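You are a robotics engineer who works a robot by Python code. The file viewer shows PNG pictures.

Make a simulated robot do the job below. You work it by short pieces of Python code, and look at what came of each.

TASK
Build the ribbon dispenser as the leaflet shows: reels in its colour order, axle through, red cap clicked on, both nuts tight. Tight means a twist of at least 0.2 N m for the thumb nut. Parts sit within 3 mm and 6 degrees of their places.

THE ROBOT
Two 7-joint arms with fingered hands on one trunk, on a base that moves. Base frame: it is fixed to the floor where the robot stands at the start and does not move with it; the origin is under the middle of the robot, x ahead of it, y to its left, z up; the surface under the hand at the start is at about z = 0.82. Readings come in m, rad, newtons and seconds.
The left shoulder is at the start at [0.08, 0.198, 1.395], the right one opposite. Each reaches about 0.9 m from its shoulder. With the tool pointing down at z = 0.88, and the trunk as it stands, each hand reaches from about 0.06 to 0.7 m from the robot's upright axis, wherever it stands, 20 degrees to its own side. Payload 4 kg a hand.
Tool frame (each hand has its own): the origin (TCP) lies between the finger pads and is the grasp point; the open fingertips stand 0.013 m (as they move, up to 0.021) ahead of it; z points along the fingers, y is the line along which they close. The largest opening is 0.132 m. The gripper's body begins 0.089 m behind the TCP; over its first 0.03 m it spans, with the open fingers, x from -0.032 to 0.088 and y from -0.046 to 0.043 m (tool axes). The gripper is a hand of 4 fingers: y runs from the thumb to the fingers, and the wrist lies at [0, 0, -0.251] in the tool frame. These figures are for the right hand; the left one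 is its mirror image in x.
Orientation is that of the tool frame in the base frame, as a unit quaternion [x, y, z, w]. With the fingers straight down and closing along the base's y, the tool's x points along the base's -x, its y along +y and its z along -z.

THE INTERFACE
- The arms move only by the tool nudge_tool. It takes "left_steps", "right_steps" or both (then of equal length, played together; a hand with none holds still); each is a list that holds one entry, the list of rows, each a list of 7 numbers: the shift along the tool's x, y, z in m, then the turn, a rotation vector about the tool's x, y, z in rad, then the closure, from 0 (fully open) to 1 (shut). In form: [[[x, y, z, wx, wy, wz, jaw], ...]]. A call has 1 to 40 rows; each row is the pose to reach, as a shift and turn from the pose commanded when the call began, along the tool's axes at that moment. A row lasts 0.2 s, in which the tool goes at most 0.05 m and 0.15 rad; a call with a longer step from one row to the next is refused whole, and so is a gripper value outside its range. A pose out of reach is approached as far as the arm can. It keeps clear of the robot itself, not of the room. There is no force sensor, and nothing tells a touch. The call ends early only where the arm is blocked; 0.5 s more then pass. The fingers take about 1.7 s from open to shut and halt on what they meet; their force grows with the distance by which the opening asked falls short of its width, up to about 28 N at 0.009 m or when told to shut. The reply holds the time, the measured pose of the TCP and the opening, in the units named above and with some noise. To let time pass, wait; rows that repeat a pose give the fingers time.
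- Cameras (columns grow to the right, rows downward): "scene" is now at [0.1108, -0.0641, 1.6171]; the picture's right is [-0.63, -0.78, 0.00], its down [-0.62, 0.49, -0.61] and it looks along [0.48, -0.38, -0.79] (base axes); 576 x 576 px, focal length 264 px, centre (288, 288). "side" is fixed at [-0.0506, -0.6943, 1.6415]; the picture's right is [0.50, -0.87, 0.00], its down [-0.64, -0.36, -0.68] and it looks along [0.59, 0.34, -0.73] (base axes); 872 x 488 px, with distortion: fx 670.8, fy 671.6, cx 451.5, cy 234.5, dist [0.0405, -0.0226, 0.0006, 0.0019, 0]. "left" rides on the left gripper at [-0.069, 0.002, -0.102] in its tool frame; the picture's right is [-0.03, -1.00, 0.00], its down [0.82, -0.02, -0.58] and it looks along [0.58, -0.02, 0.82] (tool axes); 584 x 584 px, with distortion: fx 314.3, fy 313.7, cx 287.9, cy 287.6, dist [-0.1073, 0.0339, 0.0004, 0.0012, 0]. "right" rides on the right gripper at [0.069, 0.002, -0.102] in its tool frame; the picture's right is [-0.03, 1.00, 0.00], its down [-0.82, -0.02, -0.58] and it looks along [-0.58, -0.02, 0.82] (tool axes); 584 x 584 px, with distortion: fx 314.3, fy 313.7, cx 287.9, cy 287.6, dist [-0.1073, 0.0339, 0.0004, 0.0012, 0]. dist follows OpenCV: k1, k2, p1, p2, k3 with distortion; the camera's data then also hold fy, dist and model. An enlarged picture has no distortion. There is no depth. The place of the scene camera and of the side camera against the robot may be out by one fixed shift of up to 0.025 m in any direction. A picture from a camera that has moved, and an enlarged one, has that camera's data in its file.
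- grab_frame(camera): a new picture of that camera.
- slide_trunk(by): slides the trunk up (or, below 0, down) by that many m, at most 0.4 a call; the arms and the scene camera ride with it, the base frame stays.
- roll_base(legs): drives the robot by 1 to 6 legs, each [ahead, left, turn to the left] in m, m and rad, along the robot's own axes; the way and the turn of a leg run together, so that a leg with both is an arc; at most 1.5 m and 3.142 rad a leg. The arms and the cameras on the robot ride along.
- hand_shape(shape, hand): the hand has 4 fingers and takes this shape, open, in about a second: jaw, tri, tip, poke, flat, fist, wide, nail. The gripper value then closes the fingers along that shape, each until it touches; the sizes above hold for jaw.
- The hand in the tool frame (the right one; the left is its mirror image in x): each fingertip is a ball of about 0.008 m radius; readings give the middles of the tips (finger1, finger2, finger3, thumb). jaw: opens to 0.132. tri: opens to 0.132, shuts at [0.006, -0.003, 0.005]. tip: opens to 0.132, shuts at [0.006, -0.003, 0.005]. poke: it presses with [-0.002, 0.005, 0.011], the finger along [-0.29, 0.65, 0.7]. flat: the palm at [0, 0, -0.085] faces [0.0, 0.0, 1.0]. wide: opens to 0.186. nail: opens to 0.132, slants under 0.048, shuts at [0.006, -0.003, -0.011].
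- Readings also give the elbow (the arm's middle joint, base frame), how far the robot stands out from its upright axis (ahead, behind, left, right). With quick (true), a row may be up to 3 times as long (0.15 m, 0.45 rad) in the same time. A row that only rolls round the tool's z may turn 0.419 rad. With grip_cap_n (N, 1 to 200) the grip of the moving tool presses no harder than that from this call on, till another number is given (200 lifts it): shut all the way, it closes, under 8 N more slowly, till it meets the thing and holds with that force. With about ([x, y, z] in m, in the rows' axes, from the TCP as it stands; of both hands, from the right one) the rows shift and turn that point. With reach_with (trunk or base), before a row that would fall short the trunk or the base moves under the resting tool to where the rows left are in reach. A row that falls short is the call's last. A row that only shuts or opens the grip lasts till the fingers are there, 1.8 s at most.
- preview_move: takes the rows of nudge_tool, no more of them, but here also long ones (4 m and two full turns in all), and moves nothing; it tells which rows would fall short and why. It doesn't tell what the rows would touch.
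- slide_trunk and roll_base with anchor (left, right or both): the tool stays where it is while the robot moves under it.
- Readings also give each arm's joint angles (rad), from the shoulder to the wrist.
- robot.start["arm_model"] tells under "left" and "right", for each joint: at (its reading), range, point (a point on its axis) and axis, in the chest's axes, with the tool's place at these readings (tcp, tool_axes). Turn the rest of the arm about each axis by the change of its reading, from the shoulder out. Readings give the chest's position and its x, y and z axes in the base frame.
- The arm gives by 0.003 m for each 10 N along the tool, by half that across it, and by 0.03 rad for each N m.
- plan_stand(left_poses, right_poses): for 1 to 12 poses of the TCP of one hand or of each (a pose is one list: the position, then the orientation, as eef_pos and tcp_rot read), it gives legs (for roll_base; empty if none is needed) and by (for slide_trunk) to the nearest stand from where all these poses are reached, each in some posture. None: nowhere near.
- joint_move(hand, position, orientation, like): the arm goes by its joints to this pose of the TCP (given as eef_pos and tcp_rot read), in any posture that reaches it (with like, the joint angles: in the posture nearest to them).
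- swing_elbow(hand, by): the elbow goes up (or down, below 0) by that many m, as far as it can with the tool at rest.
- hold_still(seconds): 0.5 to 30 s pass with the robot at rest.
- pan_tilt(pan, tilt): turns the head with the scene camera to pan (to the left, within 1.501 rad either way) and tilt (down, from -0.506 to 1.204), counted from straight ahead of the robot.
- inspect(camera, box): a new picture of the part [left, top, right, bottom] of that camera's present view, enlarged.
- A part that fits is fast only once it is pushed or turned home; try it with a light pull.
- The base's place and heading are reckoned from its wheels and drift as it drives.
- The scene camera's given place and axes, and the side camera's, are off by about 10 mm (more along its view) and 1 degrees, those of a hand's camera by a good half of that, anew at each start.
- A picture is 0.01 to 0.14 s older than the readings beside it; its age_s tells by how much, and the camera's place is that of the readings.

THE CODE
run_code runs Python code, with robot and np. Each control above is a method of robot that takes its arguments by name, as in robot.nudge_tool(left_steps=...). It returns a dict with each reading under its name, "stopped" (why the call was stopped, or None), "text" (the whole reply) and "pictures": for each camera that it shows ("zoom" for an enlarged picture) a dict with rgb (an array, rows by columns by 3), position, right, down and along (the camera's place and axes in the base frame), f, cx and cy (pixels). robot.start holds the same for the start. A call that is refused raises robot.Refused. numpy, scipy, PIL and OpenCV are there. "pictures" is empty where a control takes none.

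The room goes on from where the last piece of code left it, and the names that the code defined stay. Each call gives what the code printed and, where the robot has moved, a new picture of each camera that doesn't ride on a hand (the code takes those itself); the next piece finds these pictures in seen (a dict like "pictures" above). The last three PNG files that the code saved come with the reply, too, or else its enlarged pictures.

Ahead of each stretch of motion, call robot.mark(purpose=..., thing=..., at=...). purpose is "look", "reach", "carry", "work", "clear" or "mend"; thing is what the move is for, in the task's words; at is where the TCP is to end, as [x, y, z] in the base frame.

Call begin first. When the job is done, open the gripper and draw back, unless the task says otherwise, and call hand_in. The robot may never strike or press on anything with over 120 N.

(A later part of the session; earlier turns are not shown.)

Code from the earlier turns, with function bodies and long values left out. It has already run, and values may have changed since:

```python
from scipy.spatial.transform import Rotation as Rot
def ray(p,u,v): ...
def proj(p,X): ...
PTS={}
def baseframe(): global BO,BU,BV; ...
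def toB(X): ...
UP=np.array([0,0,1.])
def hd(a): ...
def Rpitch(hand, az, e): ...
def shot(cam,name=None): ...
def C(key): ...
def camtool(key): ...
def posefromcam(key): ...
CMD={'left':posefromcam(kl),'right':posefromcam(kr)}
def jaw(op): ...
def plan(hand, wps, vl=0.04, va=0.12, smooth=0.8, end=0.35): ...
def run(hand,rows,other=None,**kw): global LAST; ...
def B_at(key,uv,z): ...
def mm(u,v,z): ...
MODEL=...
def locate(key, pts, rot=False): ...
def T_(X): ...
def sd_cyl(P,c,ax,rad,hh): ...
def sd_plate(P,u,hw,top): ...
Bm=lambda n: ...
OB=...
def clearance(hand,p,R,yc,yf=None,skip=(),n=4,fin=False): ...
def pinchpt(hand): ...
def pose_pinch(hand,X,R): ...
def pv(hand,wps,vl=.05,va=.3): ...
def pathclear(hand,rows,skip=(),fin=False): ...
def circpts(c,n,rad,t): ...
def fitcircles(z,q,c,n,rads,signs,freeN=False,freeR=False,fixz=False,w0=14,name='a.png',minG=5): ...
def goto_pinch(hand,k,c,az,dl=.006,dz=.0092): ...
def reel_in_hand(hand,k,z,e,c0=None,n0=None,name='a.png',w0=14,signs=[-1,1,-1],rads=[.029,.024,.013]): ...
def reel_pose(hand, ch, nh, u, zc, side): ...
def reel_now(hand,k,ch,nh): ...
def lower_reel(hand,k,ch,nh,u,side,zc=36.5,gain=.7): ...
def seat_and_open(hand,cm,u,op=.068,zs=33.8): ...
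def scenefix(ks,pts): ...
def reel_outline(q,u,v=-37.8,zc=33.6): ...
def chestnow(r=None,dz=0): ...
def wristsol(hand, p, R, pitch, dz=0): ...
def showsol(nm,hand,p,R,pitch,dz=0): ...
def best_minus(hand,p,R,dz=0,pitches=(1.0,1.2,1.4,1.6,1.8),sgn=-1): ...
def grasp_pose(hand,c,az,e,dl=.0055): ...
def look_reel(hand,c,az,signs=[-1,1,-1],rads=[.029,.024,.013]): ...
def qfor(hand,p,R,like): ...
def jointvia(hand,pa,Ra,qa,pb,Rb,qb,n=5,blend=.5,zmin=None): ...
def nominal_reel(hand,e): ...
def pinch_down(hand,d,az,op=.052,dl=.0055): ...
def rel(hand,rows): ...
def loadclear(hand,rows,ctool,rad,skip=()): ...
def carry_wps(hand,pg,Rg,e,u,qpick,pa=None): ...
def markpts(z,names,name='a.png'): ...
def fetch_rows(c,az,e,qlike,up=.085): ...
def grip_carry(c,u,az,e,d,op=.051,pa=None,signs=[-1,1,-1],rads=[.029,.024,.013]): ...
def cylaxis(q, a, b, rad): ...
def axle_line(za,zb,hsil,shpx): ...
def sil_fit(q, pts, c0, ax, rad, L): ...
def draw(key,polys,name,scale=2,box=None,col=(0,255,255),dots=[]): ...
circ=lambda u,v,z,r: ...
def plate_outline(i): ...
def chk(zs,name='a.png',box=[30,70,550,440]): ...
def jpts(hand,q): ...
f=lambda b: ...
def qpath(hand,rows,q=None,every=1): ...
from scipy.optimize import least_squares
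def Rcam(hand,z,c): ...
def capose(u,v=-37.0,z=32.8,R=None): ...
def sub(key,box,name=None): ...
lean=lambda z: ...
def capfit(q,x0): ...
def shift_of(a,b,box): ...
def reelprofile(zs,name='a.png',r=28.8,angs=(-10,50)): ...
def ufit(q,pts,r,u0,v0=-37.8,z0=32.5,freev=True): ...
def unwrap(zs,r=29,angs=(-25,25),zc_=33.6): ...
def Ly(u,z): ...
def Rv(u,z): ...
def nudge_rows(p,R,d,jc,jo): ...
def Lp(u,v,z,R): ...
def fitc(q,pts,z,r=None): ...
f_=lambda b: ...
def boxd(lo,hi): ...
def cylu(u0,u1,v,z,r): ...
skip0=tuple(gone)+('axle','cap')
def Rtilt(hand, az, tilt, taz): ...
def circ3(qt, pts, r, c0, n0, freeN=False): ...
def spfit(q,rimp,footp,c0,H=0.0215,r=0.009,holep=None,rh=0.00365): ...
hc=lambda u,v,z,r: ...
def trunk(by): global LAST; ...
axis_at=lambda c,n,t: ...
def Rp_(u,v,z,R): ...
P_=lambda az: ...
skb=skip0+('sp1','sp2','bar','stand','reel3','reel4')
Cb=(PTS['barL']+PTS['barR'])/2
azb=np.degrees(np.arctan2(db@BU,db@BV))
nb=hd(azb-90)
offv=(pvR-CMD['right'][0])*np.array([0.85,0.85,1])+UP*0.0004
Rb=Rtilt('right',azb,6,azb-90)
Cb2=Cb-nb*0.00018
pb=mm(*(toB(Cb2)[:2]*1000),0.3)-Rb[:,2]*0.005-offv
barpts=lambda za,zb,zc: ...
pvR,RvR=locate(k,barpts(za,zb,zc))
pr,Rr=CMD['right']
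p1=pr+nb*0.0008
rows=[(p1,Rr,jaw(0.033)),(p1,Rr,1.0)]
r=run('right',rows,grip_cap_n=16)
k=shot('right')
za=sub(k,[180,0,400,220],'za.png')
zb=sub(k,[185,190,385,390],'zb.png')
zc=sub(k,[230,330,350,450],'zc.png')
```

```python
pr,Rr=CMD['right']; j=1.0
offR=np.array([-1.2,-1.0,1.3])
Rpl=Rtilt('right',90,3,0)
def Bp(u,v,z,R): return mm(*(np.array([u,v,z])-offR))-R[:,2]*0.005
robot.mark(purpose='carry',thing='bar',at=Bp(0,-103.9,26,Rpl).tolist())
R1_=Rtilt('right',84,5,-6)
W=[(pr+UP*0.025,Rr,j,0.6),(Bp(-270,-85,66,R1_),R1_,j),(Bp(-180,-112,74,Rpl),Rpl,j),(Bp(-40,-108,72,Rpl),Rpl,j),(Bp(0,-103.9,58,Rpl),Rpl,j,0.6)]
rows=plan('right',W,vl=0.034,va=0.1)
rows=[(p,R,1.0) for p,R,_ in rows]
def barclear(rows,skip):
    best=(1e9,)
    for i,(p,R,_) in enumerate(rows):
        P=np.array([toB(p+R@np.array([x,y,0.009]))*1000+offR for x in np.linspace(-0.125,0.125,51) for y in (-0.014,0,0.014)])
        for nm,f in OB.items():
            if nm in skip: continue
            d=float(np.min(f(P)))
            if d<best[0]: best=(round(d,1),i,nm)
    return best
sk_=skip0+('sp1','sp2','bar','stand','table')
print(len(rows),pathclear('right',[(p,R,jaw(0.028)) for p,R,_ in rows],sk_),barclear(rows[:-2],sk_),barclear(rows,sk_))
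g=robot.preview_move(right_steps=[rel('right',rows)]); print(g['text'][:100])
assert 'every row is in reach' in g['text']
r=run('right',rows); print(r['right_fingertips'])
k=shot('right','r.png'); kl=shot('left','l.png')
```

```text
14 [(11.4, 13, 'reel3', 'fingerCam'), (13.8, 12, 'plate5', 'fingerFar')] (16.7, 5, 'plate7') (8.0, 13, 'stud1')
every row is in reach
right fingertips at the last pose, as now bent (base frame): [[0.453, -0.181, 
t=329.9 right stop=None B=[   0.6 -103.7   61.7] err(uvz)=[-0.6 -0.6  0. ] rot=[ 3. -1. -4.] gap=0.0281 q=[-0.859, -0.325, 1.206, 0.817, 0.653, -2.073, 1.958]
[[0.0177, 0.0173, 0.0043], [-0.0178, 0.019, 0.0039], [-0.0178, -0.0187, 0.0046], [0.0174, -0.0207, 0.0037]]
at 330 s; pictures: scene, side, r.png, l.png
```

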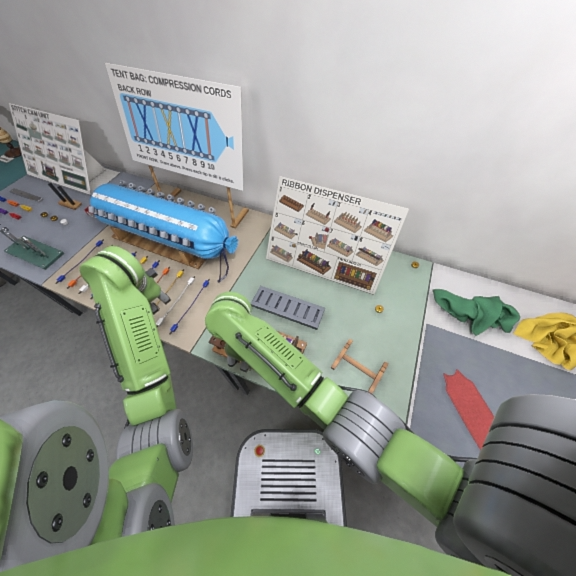

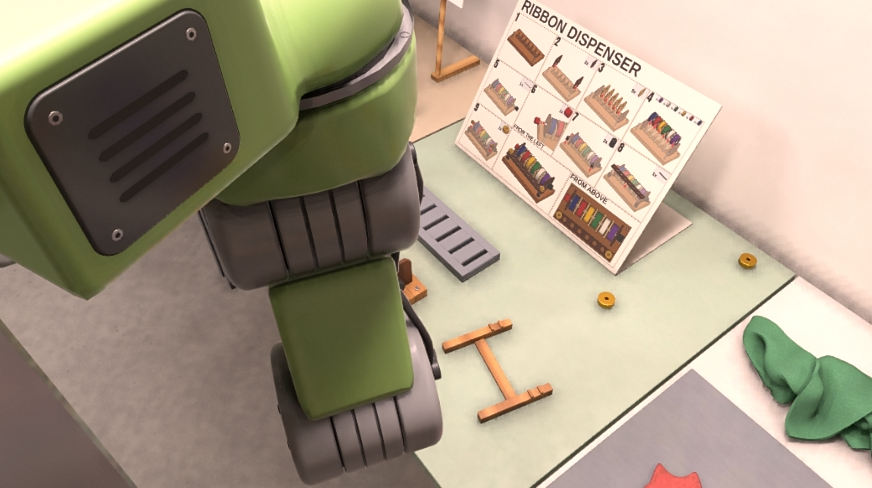

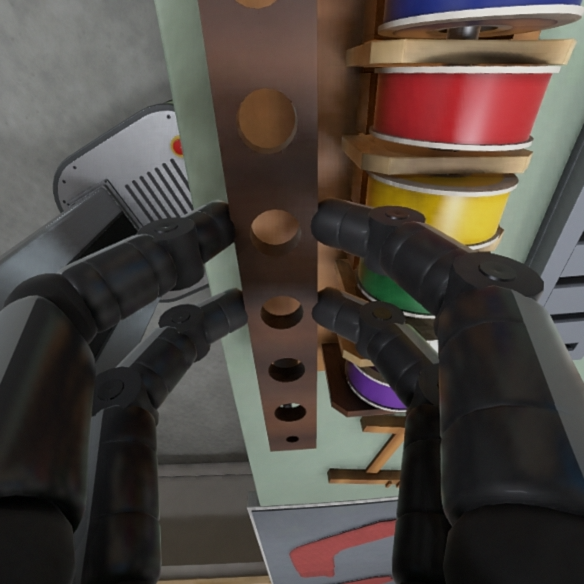

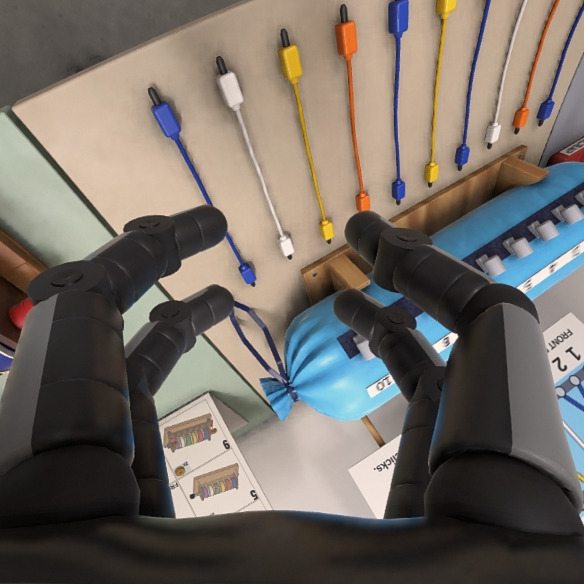

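```python
za=sub(k,[180,0,400,220],'za.png'); zb=sub(k,[185,190,385,390],'zb.png'); zc=sub(k,[230,330,350,450]); zd=sub(k,[245,330,395,480],'zd.png')
```

```text
at 330 s; pictures: za.png, zb.png, zd.png
```

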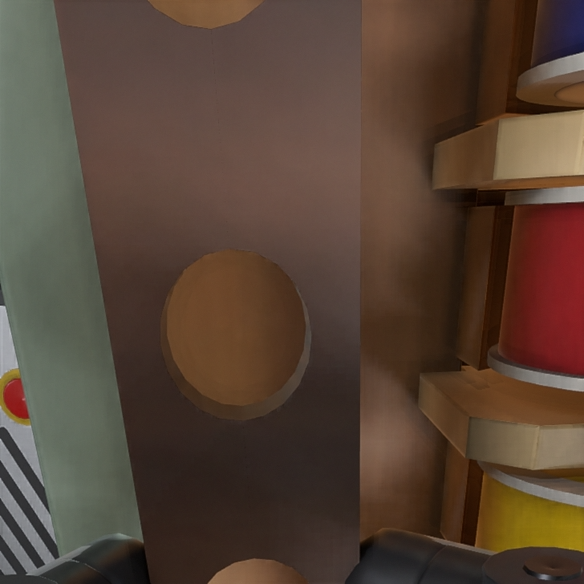

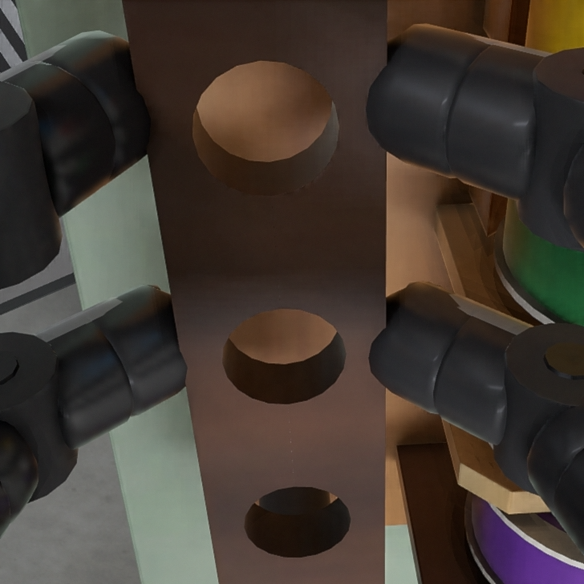

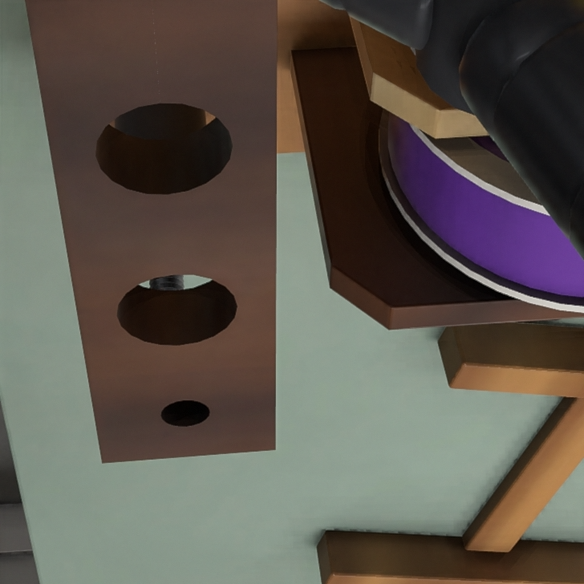

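```python
ze=sub(k,[330,0,584,254],'ze.png')
ks=shot('scene'); zs=sub(ks,[195,325,255,385],'zs.png'); zl=sub(kl,[0,200,110,380],'zl.png')
```

```text
at 330 s; pictures: ze.png, zs.png, zl.png
```

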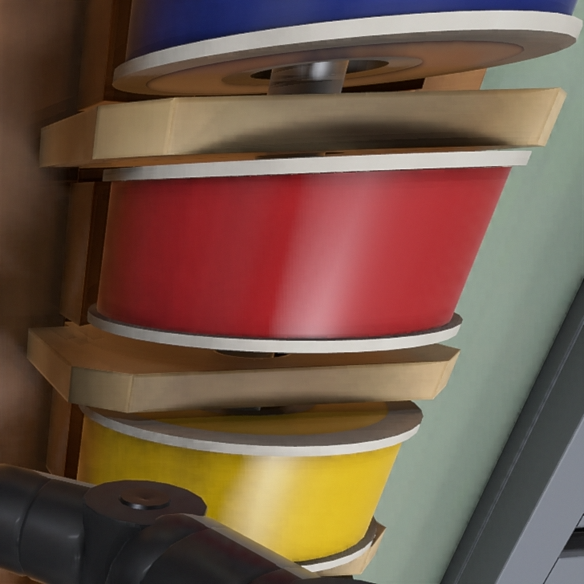

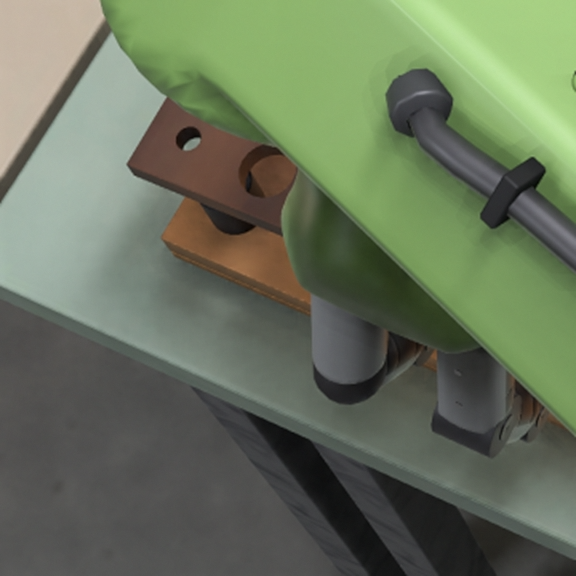

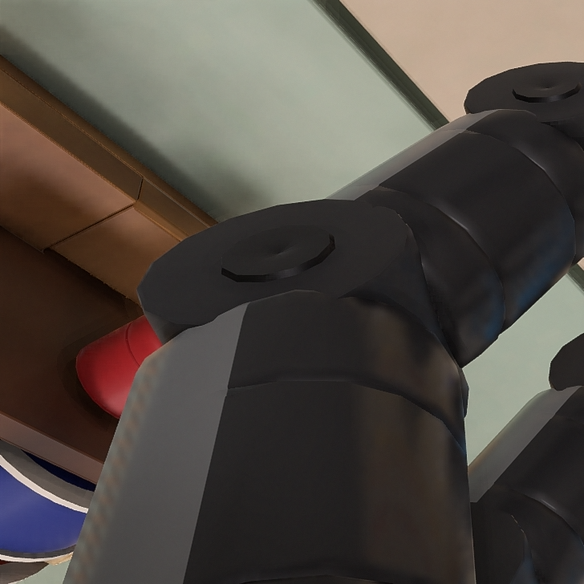

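```python
for i in range(2,7):
    u=102-34*(i-1)
    print(i,[ (n,MODEL[n]) for n in ('d%dbnL'%i,'d%dsnL'%i)],end=' ')
pvR,RvR=locate(k,[(za,'d2bnL',434,145),(za,'d2bnR',433,190),(za,'d2snL',499,119),(za,'d2snR',492,180),(za,'d3bnL',419,374),(za,'d3bnR',419,408),(za,'d3snL',470,419),(za,'d3snR',468,459),(zb,'d5bnL',437,206),(zb,'d6snL',458,463),(zb,'d6snR',457,484),(zd,'d7bnL',291,50),(zd,'d7snL',329,260),(zd,'d7snR',331,287),(ze,'d2sfL',565,88),(ze,'d3sfL',459,350)])
print('stud R px',[np.round(proj(C(zd),mm(-112.2,-103.9,z)),1) for z in (30,33,36)])
HU=dict(zip(['barL','bh1','bh2','bh3','bh4','bh5','bh6','barR'],[112,85,51,17,-17,-51,-85,-112]))
def barfit(edges,holes,x0,ends=()):
    def frame(x):
        Rm=Rot.from_rotvec(BU*x[3]+BV*x[4]+UP*x[5]).as_matrix(); return mm(*x[:3]),Rm@BU,Rm@BV,Rm@UP
    def resid(x):
        c,a,b,n=frame(x); out=[]
        def hit(zk,pt):
            o_,dd=ray(C(zk),*pt); P=o_+dd*((c-o_)@n/(dd@n))-c; return P@a*1000,P@b*1000,np.linalg.norm(P+c-o_)
        for zk,s,pts in edges:
            for pt in pts:
                A,B_,d=hit(zk,pt); out.append((B_-s*x[6])*0.12/d)
        for zk,nm,pts in holes:
            rh=x[7] if nm.startswith('bh') else 3.75
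            for pt in pts:
                A,B_,d=hit(zk,pt); out.append((np.hypot(A-HU[nm],B_)-rh)*(0.12/d)**1.5)
        for zk,s,pts in ends:
            hs=[hit(zk,pt) for pt in pts]; out.append((hs[0][0]-hs[1][0])*0.3)
        return np.r_[out,(x[6]-14)*1,(x[7]-8.45)*0.5]
    s=least_squares(resid,np.r_[x0,0,0,0,14,8.45],x_scale=[1,1,1,.01,.01,.01,1,1]); c,a,b,n=frame(s.x)
    print('bar',np.round(s.x[:3],2),'rot mrad',np.round(s.x[3:6]*1000,1),np.round(s.x[6:],2),'maxres',np.round(np.abs(s.fun).max(),2),'normal uv',np.round([n@BU,n@BV],3))
    return c,a,b,n
edges=[(za,-1,[(54,0),(146,583)]),(za,1,[(362,0),(359,583)]),(zd,-1,[(25,0),(102,462)]),(zd,1,[(278,0),(275,449)])]
holes=[(za,'bh2',[(161,330),(312,337),(231,249),(241,420)]),(zb,'bh3',[(192,129),(339,131),(261,61),(267,196)]),(zb,'bh4',[(223,358),(345,355),(282,309),(285,404)]),(zd,'bh5',[(96,152),(232,146),(161,103),(166,194)]),(zd,'bh6',[(118,313),(237,307),(176,274),(178,345)]),(zd,'barR',[(161,414),(209,412),(185,400),(185,426)]),(za,'bh1',[(210,28),(170,15),(248,15)])]
c_,a_,b_,n_=barfit(edges,holes,[0,-103.9,61],[(zd,-1,[(102,462),(275,449)])])
for s in (1,-1): print('hole top',np.round(toB(c_+a_*s*0.112)*1000,2),'bottom',np.round(toB(c_+a_*s*0.112-n_*0.0087)*1000,2))
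scenefix(ks,[(zs,PTS['cFL'],163,239)])
print('scene left hole',B_at(zs,(188,138),toB(c_+a_*0.112)[2]))
```

```text
2 [('d2bnL', (71, -71.8, 0)), ('d2snL', (71, -71.8, 40))] 3 [('d3bnL', (37, -71.8, 0)), ('d3snL', (37, -71.8, 40))] 4 [('d4bnL', (3, -71.8, 0)), ('d4snL', (3, -71.8, 40))] 5 [('d5bnL', (-31, -71.8, 0)), ('d5snL', (-31, -71.8, 40))] 6 [('d6bnL', (-65, -71.8, 0)), ('d6snL', (-65, -71.8, 40))] res [-1.3  2.1 -3.1  1.7  0.5  2.3  1.3  2.  -0.4 -2.3 -2.5 -2.8 -0.4 -3.1 -2.6 -1.5 -2.4 -3.1  2.6 -0.4  1.4  0.3 -0.7 -4.5  2.4  4.4 -1.5 -0.2  3.2  3.1  2.3
 -1.6] extra [ 0.8  0.2 -1.   1.5  0.3 -1.6] TCP [   1.  -104.4   63.8]
stud R px [array([165.2, 227.3]), array([165.9, 241.6]), array([166.7, 256.4])]
bar [   0.11 -104.58   63.9 ] rot mrad [ 5.1 -2.6 19.4] [14.05  8.44] maxres 0.56 normal uv [0.003 0.005]
hole top [ 112.09 -106.75   63.62] bottom [ 112.06 -106.79   54.92]
hole top [-111.87 -102.4    64.19] bottom [-111.89 -102.45   55.49]
res [-0. -0.]
scene left hole [ 112.3 -106.2   63.6]
at 330 s; pictures: none, as the robot has not moved
```

```python
pr,Rr=CMD['right']
bar_t=[RvR.T@(c_-pvR),RvR.T@a_,RvR.T@n_]; print([np.round(x,4) for x in bar_t])
def barrow(f,dz,yaw=-0.0183,d=BV*0.0005):
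    Rm=Rot.from_rotvec(UP*yaw*f).as_matrix(); return (pr+d*f-UP*dz/1000,Rm@Rr,1.0)
rows=[barrow(0.6,2),barrow(1,5),barrow(1,6.8)]
r=run('right',rows)
k=shot('right'); za=sub(k,[180,0,400,220],'za.png'); zb=sub(k,[185,190,385,390],'zb.png'); zd=sub(k,[245,330,395,480],'zd.png')
ks=shot('scene'); zs=sub(ks,[195,325,255,385])
```

```text
[array([-0.0009, -0.0002, -0.0001]), array([ 0.9997, -0.0227,  0.0026]), array([ 0.0039,  0.0567, -0.9984])]
t=331.0 right stop=None B=[   1.  -103.7   56.9] err(uvz)=[-0.2 -1.1  2. ] rot=[ 2.  1. -2.] gap=0.028 q=[-0.859, -0.318, 1.192, 0.812, 0.642, -2.054, 1.962]
at 331 s; pictures: scene, side, za.png, zb.png, zd.png
```

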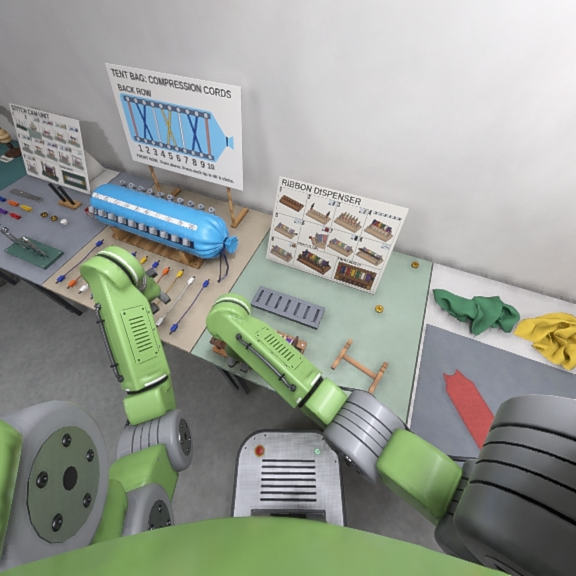

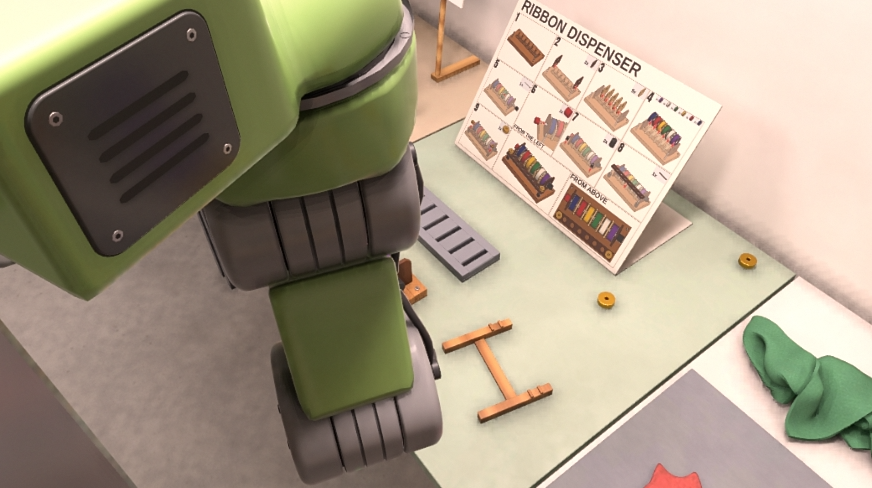

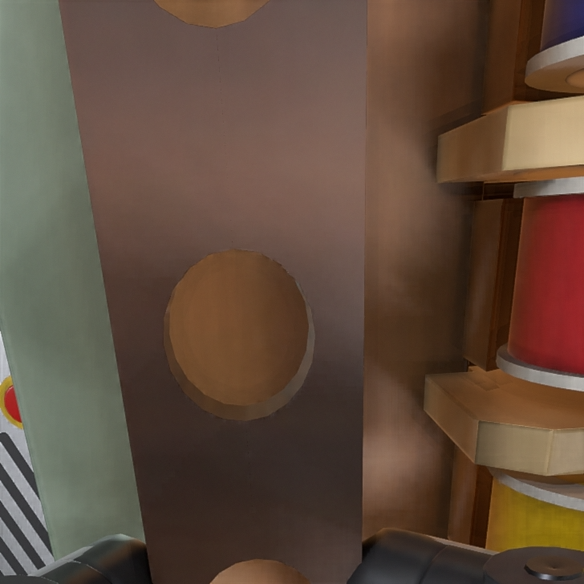

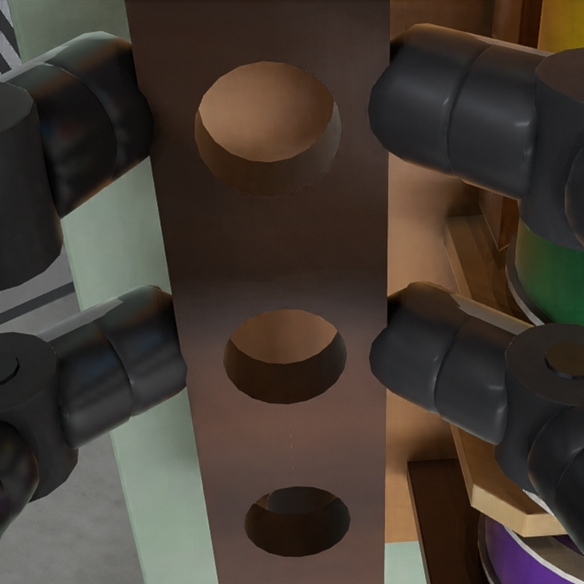

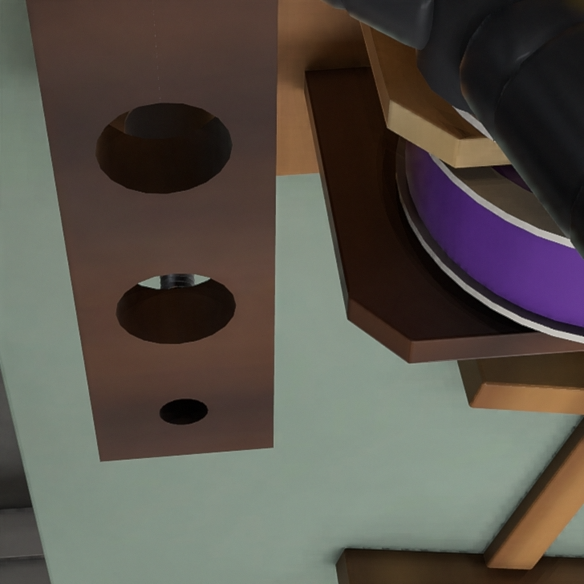

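```python
pvR,RvR=locate(k,[(za,'d2bnL',439,135),(za,'d2bnR',438,181),(za,'d2snL',509,104),(za,'d2snR',502,170),(za,'d3bnL',425,375),(za,'d3bnR',425,411),(za,'d3snL',479,422),(za,'d3snR',476,464),(zb,'d5bnL',445,216),(zb,'d6snL',473,484),(zb,'d6snR',471,506),(zd,'d7bnL',305,71),(zd,'d7snL',348,291),(zd,'d7snR',350,319)])
print('stud R px',[np.round(proj(C(zd),mm(-112.2,-103.9,z)),1) for z in (33,36)])
edges=[(za,-1,[(59,0),(149,583)]),(za,1,[(368,0),(362,583)]),(zd,-1,[(25,0),(100,461)]),(zd,1,[(278,0),(273,447)])]
holes=[(za,'bh2',[(164,330),(315,337),(235,249),(244,420)]),(zb,'bh3',[(195,129),(342,131),(264,61),(269,196)]),(zb,'bh4',[(224,358),(346,355),(283,309),(286,404)]),(zd,'bh5',[(96,151),(232,145),(161,102),(166,193)]),(zd,'bh6',[(117,312),(236,306),(175,273),(177,344)]),(zd,'barR',[(159,412),(208,410),(184,399),(184,424)]),(za,'bh1',[(215,27),(175,15),(252,15)])]
c_,a_,b_,n_=barfit(edges,holes,[0,-103.9,57],[(zd,-1,[(100,461),(273,447)])])
for s in (1,-1): print('bottom',np.round(toB(c_+a_*s*0.112-n_*0.0087)*1000,2))
zs=sub(ks,[195,325,235,365],'zs.png')
```

```text
res [-1.1  1.2 -2.7  2.3  1.2  1.8  1.9  1.2  0.  -2.9 -1.9 -4.1  1.  -2.1 -0.2 -0.4 -0.3 -1.1  1.2  0.7  1.1  0.6 -0.3 -5.4  1.2  5.5 -2.5 -0.1] extra [-0.   0.2 -0.9 -0.3 -1.7 -0.6] TCP [   0.7 -104.6   57.2]
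stud R px [array([178.8, 270.4]), array([179.7, 285.9])]
bar [  -0.19 -104.57   57.38] rot mrad [14.6 -3.3  0.8] [14.07  8.44] maxres 0.41 normal uv [0.003 0.015]
bottom [ 111.78 -104.79   48.31]
bottom [-112.22 -104.61   49.06]
at 331 s; pictures: zs.png
```

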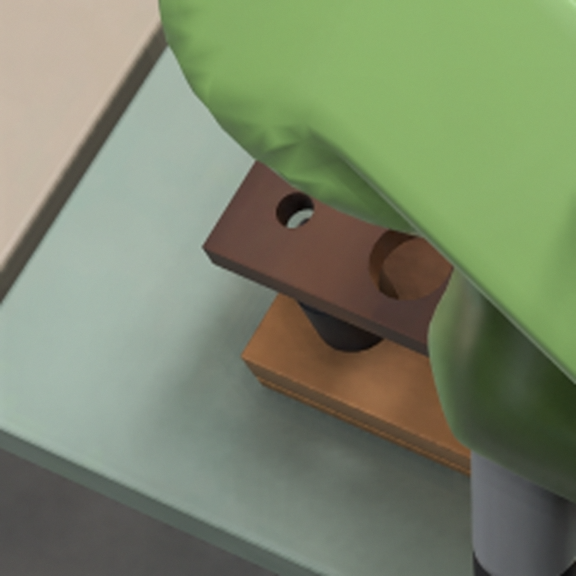

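```python
pr,Rr=CMD['right']; za1,zd1=za,zd
rows=[(pr+BV*0.0004+BU*0.0002-UP*h/1000,Rr,1.0) for h in (1,3,5.5,8,10.5)]
r=run('right',rows)
k=shot('right','r.png'); za=sub(k,[180,0,400,220]); zd=sub(k,[245,330,395,480],'zd.png')
ks=shot('scene'); zs=sub(ks,[195,325,235,365],'zs.png')
print(shift_of(za1,za,(140,230,335,440)),shift_of(zd1,zd,(105,260,250,440)))
```

```text
t=332.3 right stop=None B=[   1.1 -103.6   46.4] err(uvz)=[-0.3 -1.3  2. ] rot=[ 1. -2. -0.] gap=0.028 q=[-0.859, -0.305, 1.164, 0.805, 0.623, -2.021, 1.943]
(np.float32(0.1), np.float32(-0.1), 0.99) (np.float32(0.2), np.float32(-0.4), 0.8)
at 332 s; pictures: scene, side, r.png, zd.png, zs.png
```

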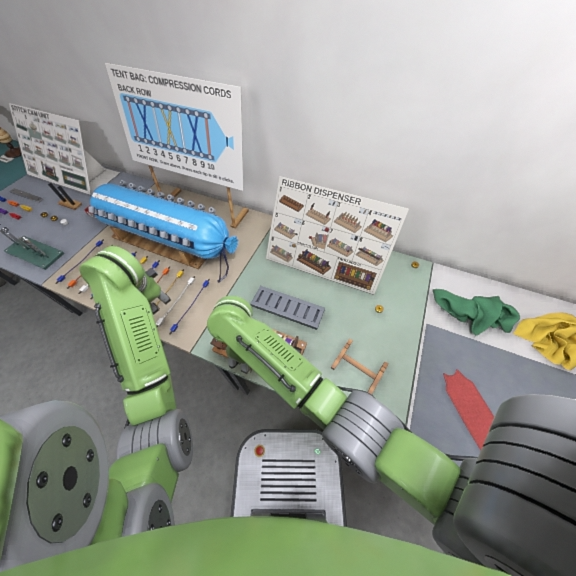

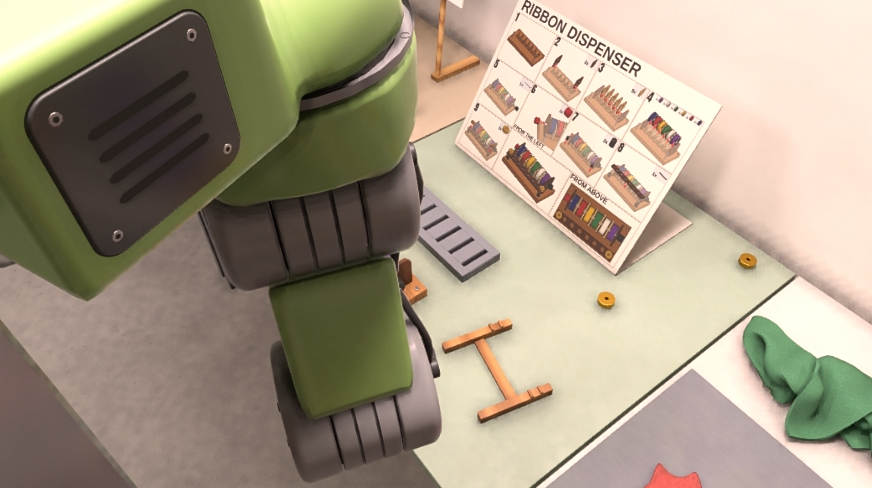

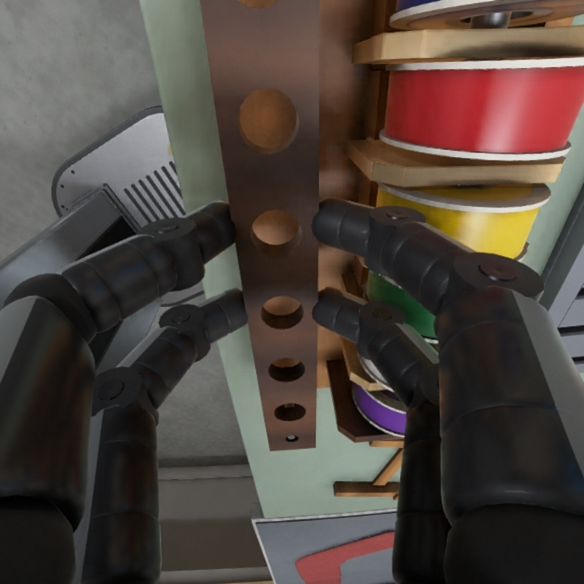

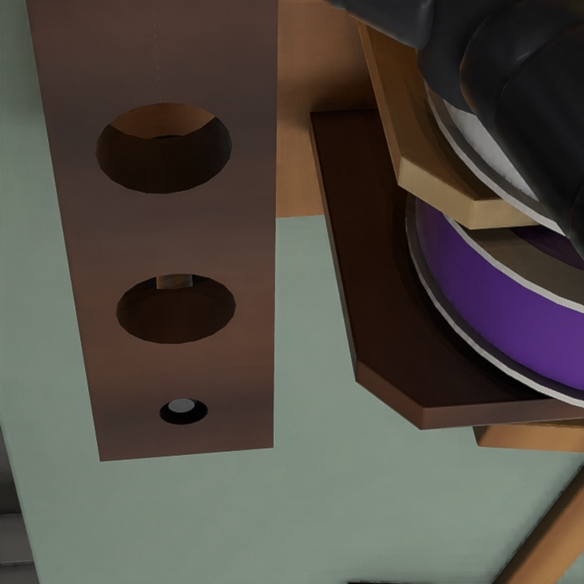

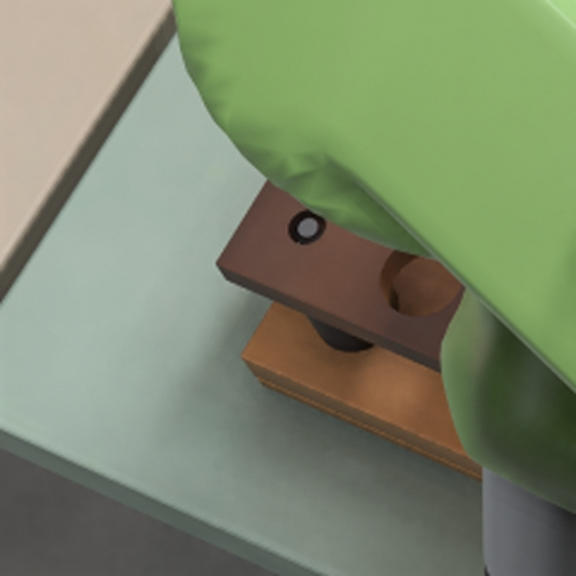

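```python
pr,Rr=CMD['right']
ctr=pr+Rr[:,2]*0.0043
axr=np.cross(-UP,BV); axr/=np.linalg.norm(axr)
def rollrow(deg,dz,dv=0,j=1.0):
    Rm=Rot.from_rotvec(axr*np.radians(deg)).as_matrix()
    return (ctr+Rm@(pr-ctr)-UP*dz/1000+BV*dv/1000,Rm@Rr,j)
rows=[rollrow(2,2.5),rollrow(4,5.5),rollrow(5.5,8),rollrow(5.8,9.5)]
off_=np.array([-0.5,-1.3,2.2]); ofv=mm(*off_)-mm(0,0,0)
print(clearance('right',rows[-1][0]+ofv,rows[-1][1],22,22,skip=skb,n=2),clearance('right',rows[-1][0]+ofv-BV*0.0015,rows[-1][1],27.5,27.5,skip=skb,n=2))
rows+=[rollrow(5.8,9.5,0,jaw(0.036)),rollrow(5.8,9.0,-1.8,jaw(0.040))]
r=run('right',rows); print(r['right_fingertips'])
k=shot('right','r.png')
ks=shot('scene'); zs=sub(ks,[195,325,235,365],'zs.png')
```

```text
[(2.3, 'ribbon3', 'fingerCam'), (2.8, 'ribbon4', 'fingerFar')] [(0.3, 'ribbon3', 'fingerCam'), (0.9, 'ribbon4', 'fingerFar')]
t=334.6 right stop=None B=[  -0.  -104.7   39.4] err(uvz)=[-1.4 -0.2  4.1] rot=[-1.  5. -2.] gap=0.0373 q=[-0.922, -0.326, 1.133, 0.84, 0.49, -1.957, 1.97]
[[0.0177, 0.0246, 0.0043], [-0.0187, 0.0252, 0.0037], [-0.0186, -0.0249, 0.0047], [0.0179, -0.0246, 0.0052]]
at 335 s; pictures: scene, side, r.png, zs.png
```

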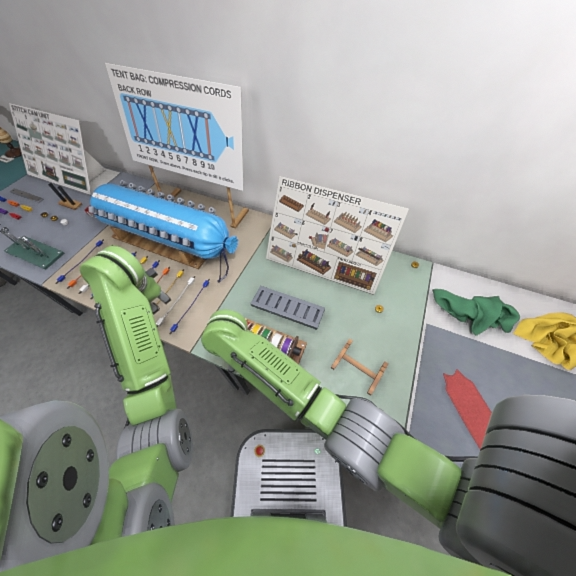

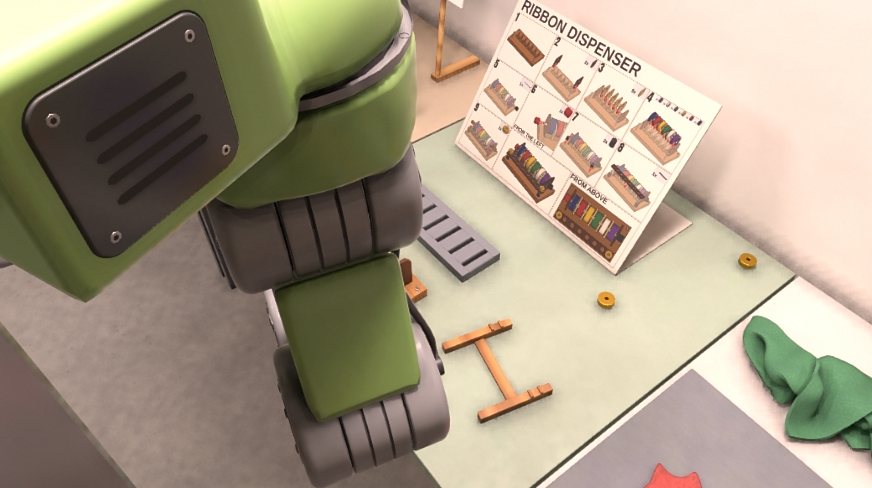

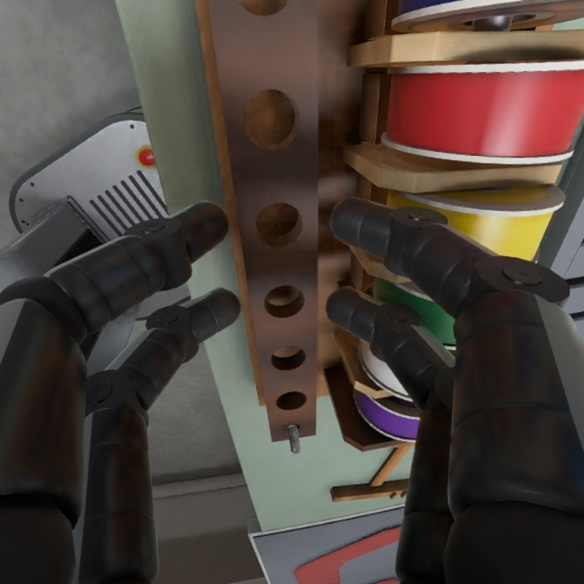

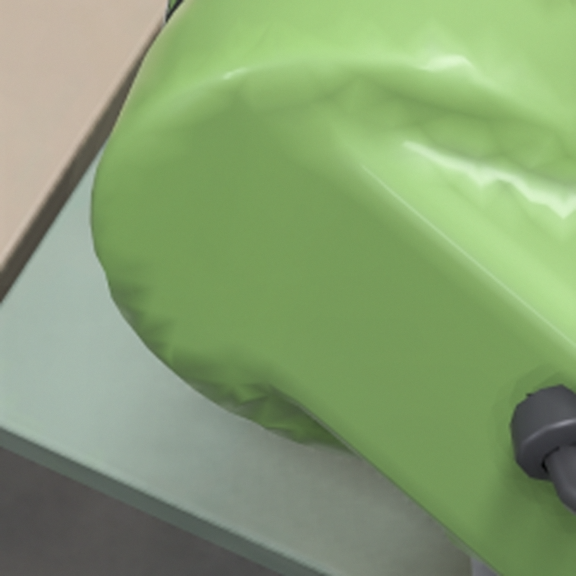

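```python
OB['baron']=boxd([-125,-117.9,21.8],[125,-89.9,30.5])
skip1=skip0+('sp1','sp2','bar','ribbon3','ribbon4')
pr,Rr=CMD['right']; offR=np.array([-1.2,-0.8,1.5])
Rn1=Rpitch('right',185,90)
robot.mark(purpose='reach',thing='thumb nut',at=Rp_(-309.6,221.4,-8,Rn1).tolist())
W=[(pr-Rr[:,2]*0.035-BV*0.004,Rr,jaw(0.040),0.6),(mm(-70,-60,112),Rtilt('right',115,8,-10),jaw(0.042)),(mm(-230,120,95),Rtilt('right',160,4,-10),jaw(0.042)),(Rp_(-309.6,221.4,26,Rn1),Rn1,jaw(0.042),0.8)]
rows=plan('right',W,vl=0.044,va=0.14)
print(len(rows),pathclear('right',[(p+ofv,R,j) for p,R,j in rows],skip1)); qpath('right',rows,every=4)
g=robot.preview_move(right_steps=[rel('right',rows)]); assert 'every row is in reach' in g['text'],g['text']
r=run('right',rows,grip_cap_n=200)
k=shot('right','r.png')
c_=proj(C(k),mm(-309.6,221.4,-8)); print(c_)
zb=sub(k,[int(c_[0])-45,int(c_[1])-45,int(c_[0])+45,int(c_[1])+45],'zb.png')
ks=shot('scene'); zs=sub(ks,[205,305,310,390],'zs.png')
```

```text
16 [(7.6, 0, 'reel3', 'fingerCam'), (19.7, 1, 'reel4', 'fingerFar')]
[   1. -108.   48.] [-0.92 -0.33  1.16  0.84  0.51 -1.99  1.99] 0.0
[-62. -65. 106.] [-0.76 -0.56  1.34  1.05  0.67 -2.24  1.54] 0.0
[-167.   49.  102.] [-0.29 -0.53  1.2   1.2   0.75 -2.27  0.58] 0.0
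[-263.  155.   68.] [ 0.09 -0.2   0.92  1.09  0.77 -2.21 -0.32] 0.0
[-310.  204.   29.] [ 0.23  0.05  0.68  0.95  0.71 -2.08 -0.79] 0.0
t=339.0 right stop=None B=[-310.   203.    28.9] err(uvz)=[-0.  -1.3 -0.6] rot=[ 6. -1. -0.] gap=0.0413 q=[0.227, 0.026, 0.733, 0.925, 0.707, -2.08, -0.78]
[280.9469 265.4647]
at 339 s; pictures: scene, side, r.png, zb.png, zs.png
```

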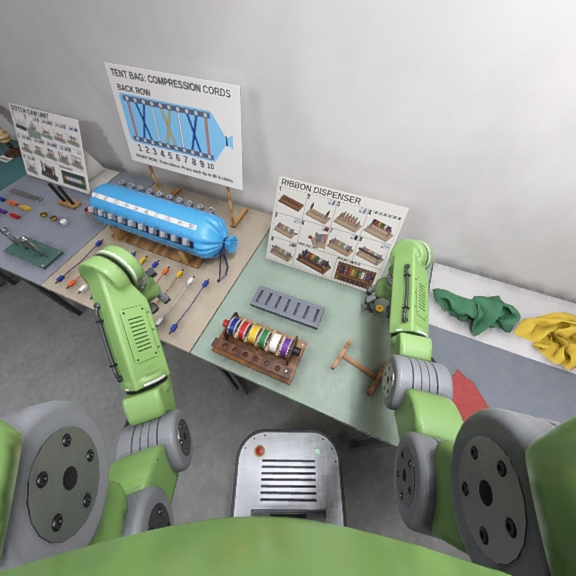

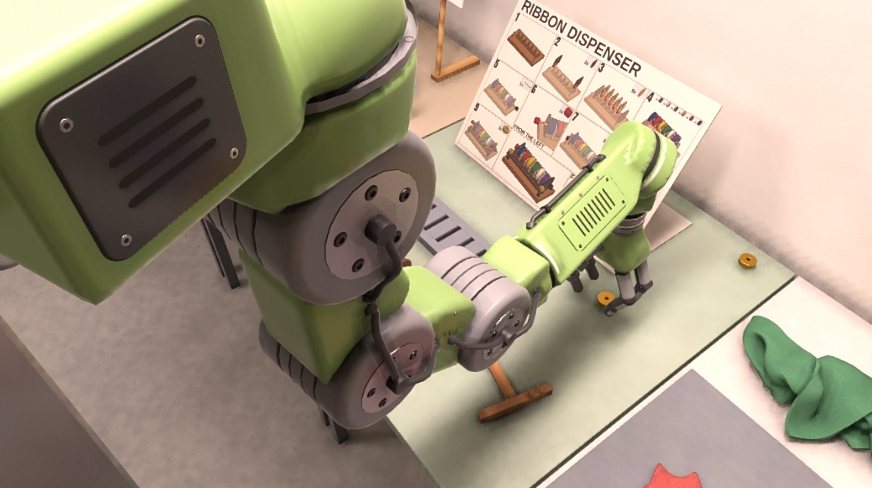

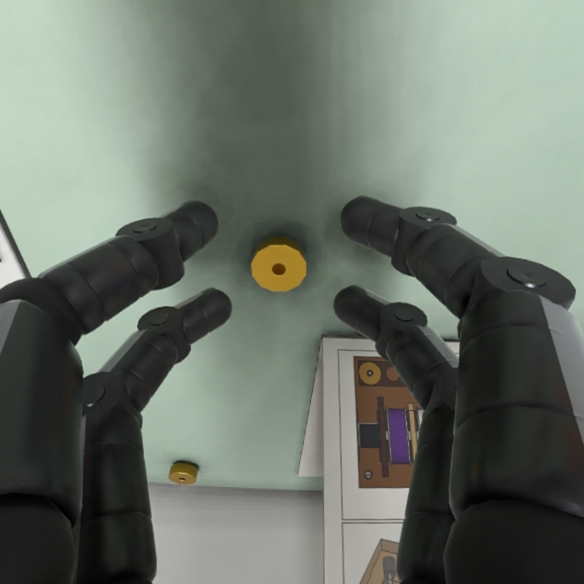

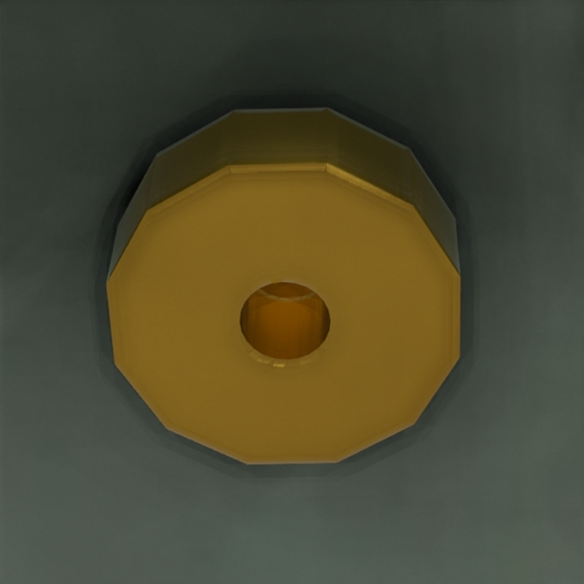

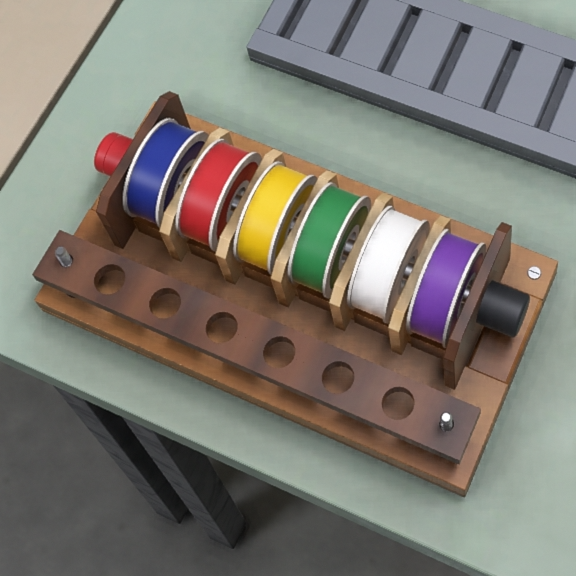

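```python
q=C(zb)
tv=[(107,281),(146,209),(229,165),(327,164),(414,204),(460,274),(460,356),(415,424),(337,462),(246,464),(166,429),(115,362)]
bv=[(156,155),(233,110),(328,107),(411,148),(456,218)]
for z in (-4,-5,-6,-7): print('top',z,fitc(q,tv,z))
for z in (-15,-16,-17,-18): print('bottom',z,fitc(q,bv,z))
print('hole',fitc(q,[(240,320),(285,281),(331,320),(286,359),(253,293),(318,347)],-5.6))
pc_,Rc_=posefromcam(k); print(toB(pc_)*1000,toB(CMD['right'][0])*1000)
```

```text
top -4 (array([-310.54,  221.14,   13.28]), 0.11)
top -5 (array([-310.54,  221.76,   13.38]), 0.11)
top -6 (array([-310.54,  222.37,   13.49]), 0.11)
top -7 (array([-310.54,  222.99,   13.59]), 0.11)
bottom -15 (array([-310.47,  222.35,   13.44]), 0.02)
bottom -16 (array([-310.47,  222.92,   13.54]), 0.02)
bottom -17 (array([-310.47,  223.5 ,   13.64]), 0.02)
bottom -18 (array([-310.47,  224.07,   13.74]), 0.02)
hole (array([-310.53,  222.09,    3.36]), 0.03)
[-310.1907  204.186    27.2576] [-309.9688  204.2685   29.5   ]
at 339 s; pictures: none, as the robot has not moved
```

```python
pr,Rr=CMD['right']
dd=mm(-310.54,222.3,-15.6+8.4)-(pc_+Rc_@pinchpt('right')); print(np.round([dd@BU,dd@BV,dd@UP],4))
p1=pr+dd
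rows=plan('right',[(p1+UP*0.008,Rr,jaw(0.040)),(p1,Rr,jaw(0.038),0.4)],vl=0.011)
r=run('right',rows)
k=shot('right'); zb=sub(k,[205,235,365,395],'zb.png'); print(r['right_fingertips'])
```

```text
[-0.0019  0.0002 -0.0294]
t=340.5 right stop=None B=[-312.5  203.3    1.1] err(uvz)=[-0.6 -1.2  1. ] rot=[ 6.  0. -0.] gap=0.0388 q=[0.234, 0.054, 0.656, 0.901, 0.651, -1.976, -0.845]
[[0.0185, 0.0265, 0.0058], [-0.0178, 0.0271, 0.0052], [-0.0174, -0.0285, 0.005], [0.0179, -0.028, 0.0055]]
at 340 s; pictures: scene, side, zb.png
```

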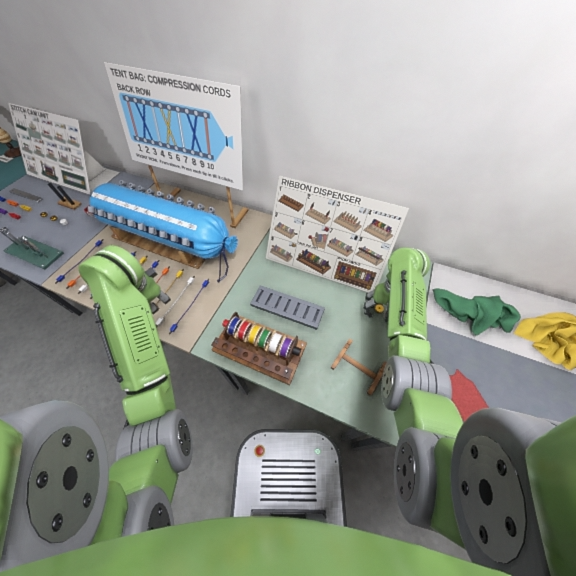

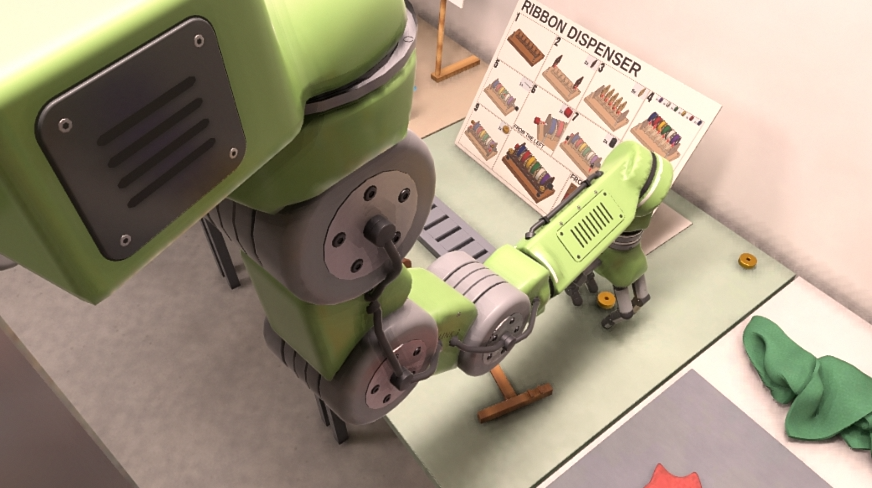

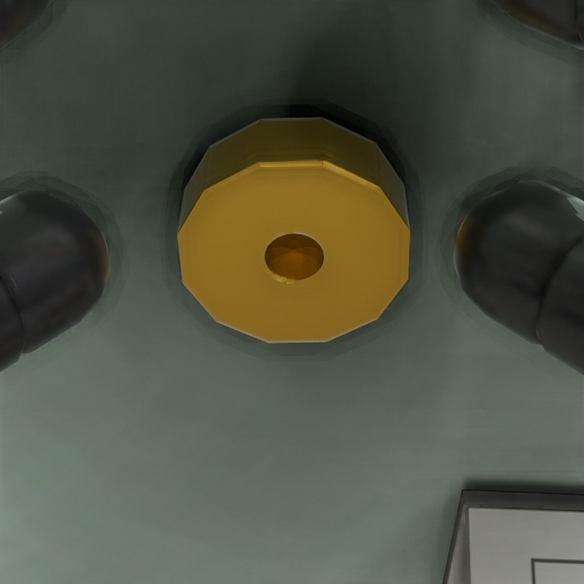

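```python
qt=camtool(zb)
tv=[(177,236),(204,189),(259,162),(324,160),(381,186),(409,231),(409,279),(379,319),(328,341),(268,342),(216,322),(182,283)]
print(circ3(qt,tv,0.0135,[-0.018,0,0.005],[0,0,1]))
bv=[(210,146),(261,119),(322,117),(376,142),(405,184)]
print(circ3(qt,bv,0.0135,[-0.018,0,0.015],[0,0,1]))
```

```text
(array([-18.4325,   1.5012,   5.0807]), array([0., 0., 1.]), np.float64(0.20303777094893283))
(array([-18.7519,   1.5681,  14.3551]), array([0., 0., 1.]), np.float64(0.02690010266060902))
at 340 s; pictures: none, as the robot has not moved
```

```python
pr,Rr=CMD['right']
p1=pr+Rr@np.array([-0.0005,0.0015,0.0021])
rows=[(p1,Rr,jaw(0.032)),(p1,Rr,1.0)]
r=run('right',rows,grip_cap_n=14); print(r['right_fingertips'])
k=shot('right'); zb=sub(k,[205,235,365,395],'zb.png')
```

```text
t=342.7 right stop=None B=[-311.1  203.5   -1.2] err(uvz)=[-0.8 -1.4  0.8] rot=[ 6. -1. -0.] gap=0.0026 q=[0.23, 0.058, 0.651, 0.899, 0.646, -1.965, -0.846]
[[0.0182, 0.0075, 0.006], [-0.0176, 0.018, 0.005], [-0.0173, -0.0192, 0.0045], [0.0178, -0.0049, 0.0051]]
at 343 s; pictures: scene, side, zb.png
```

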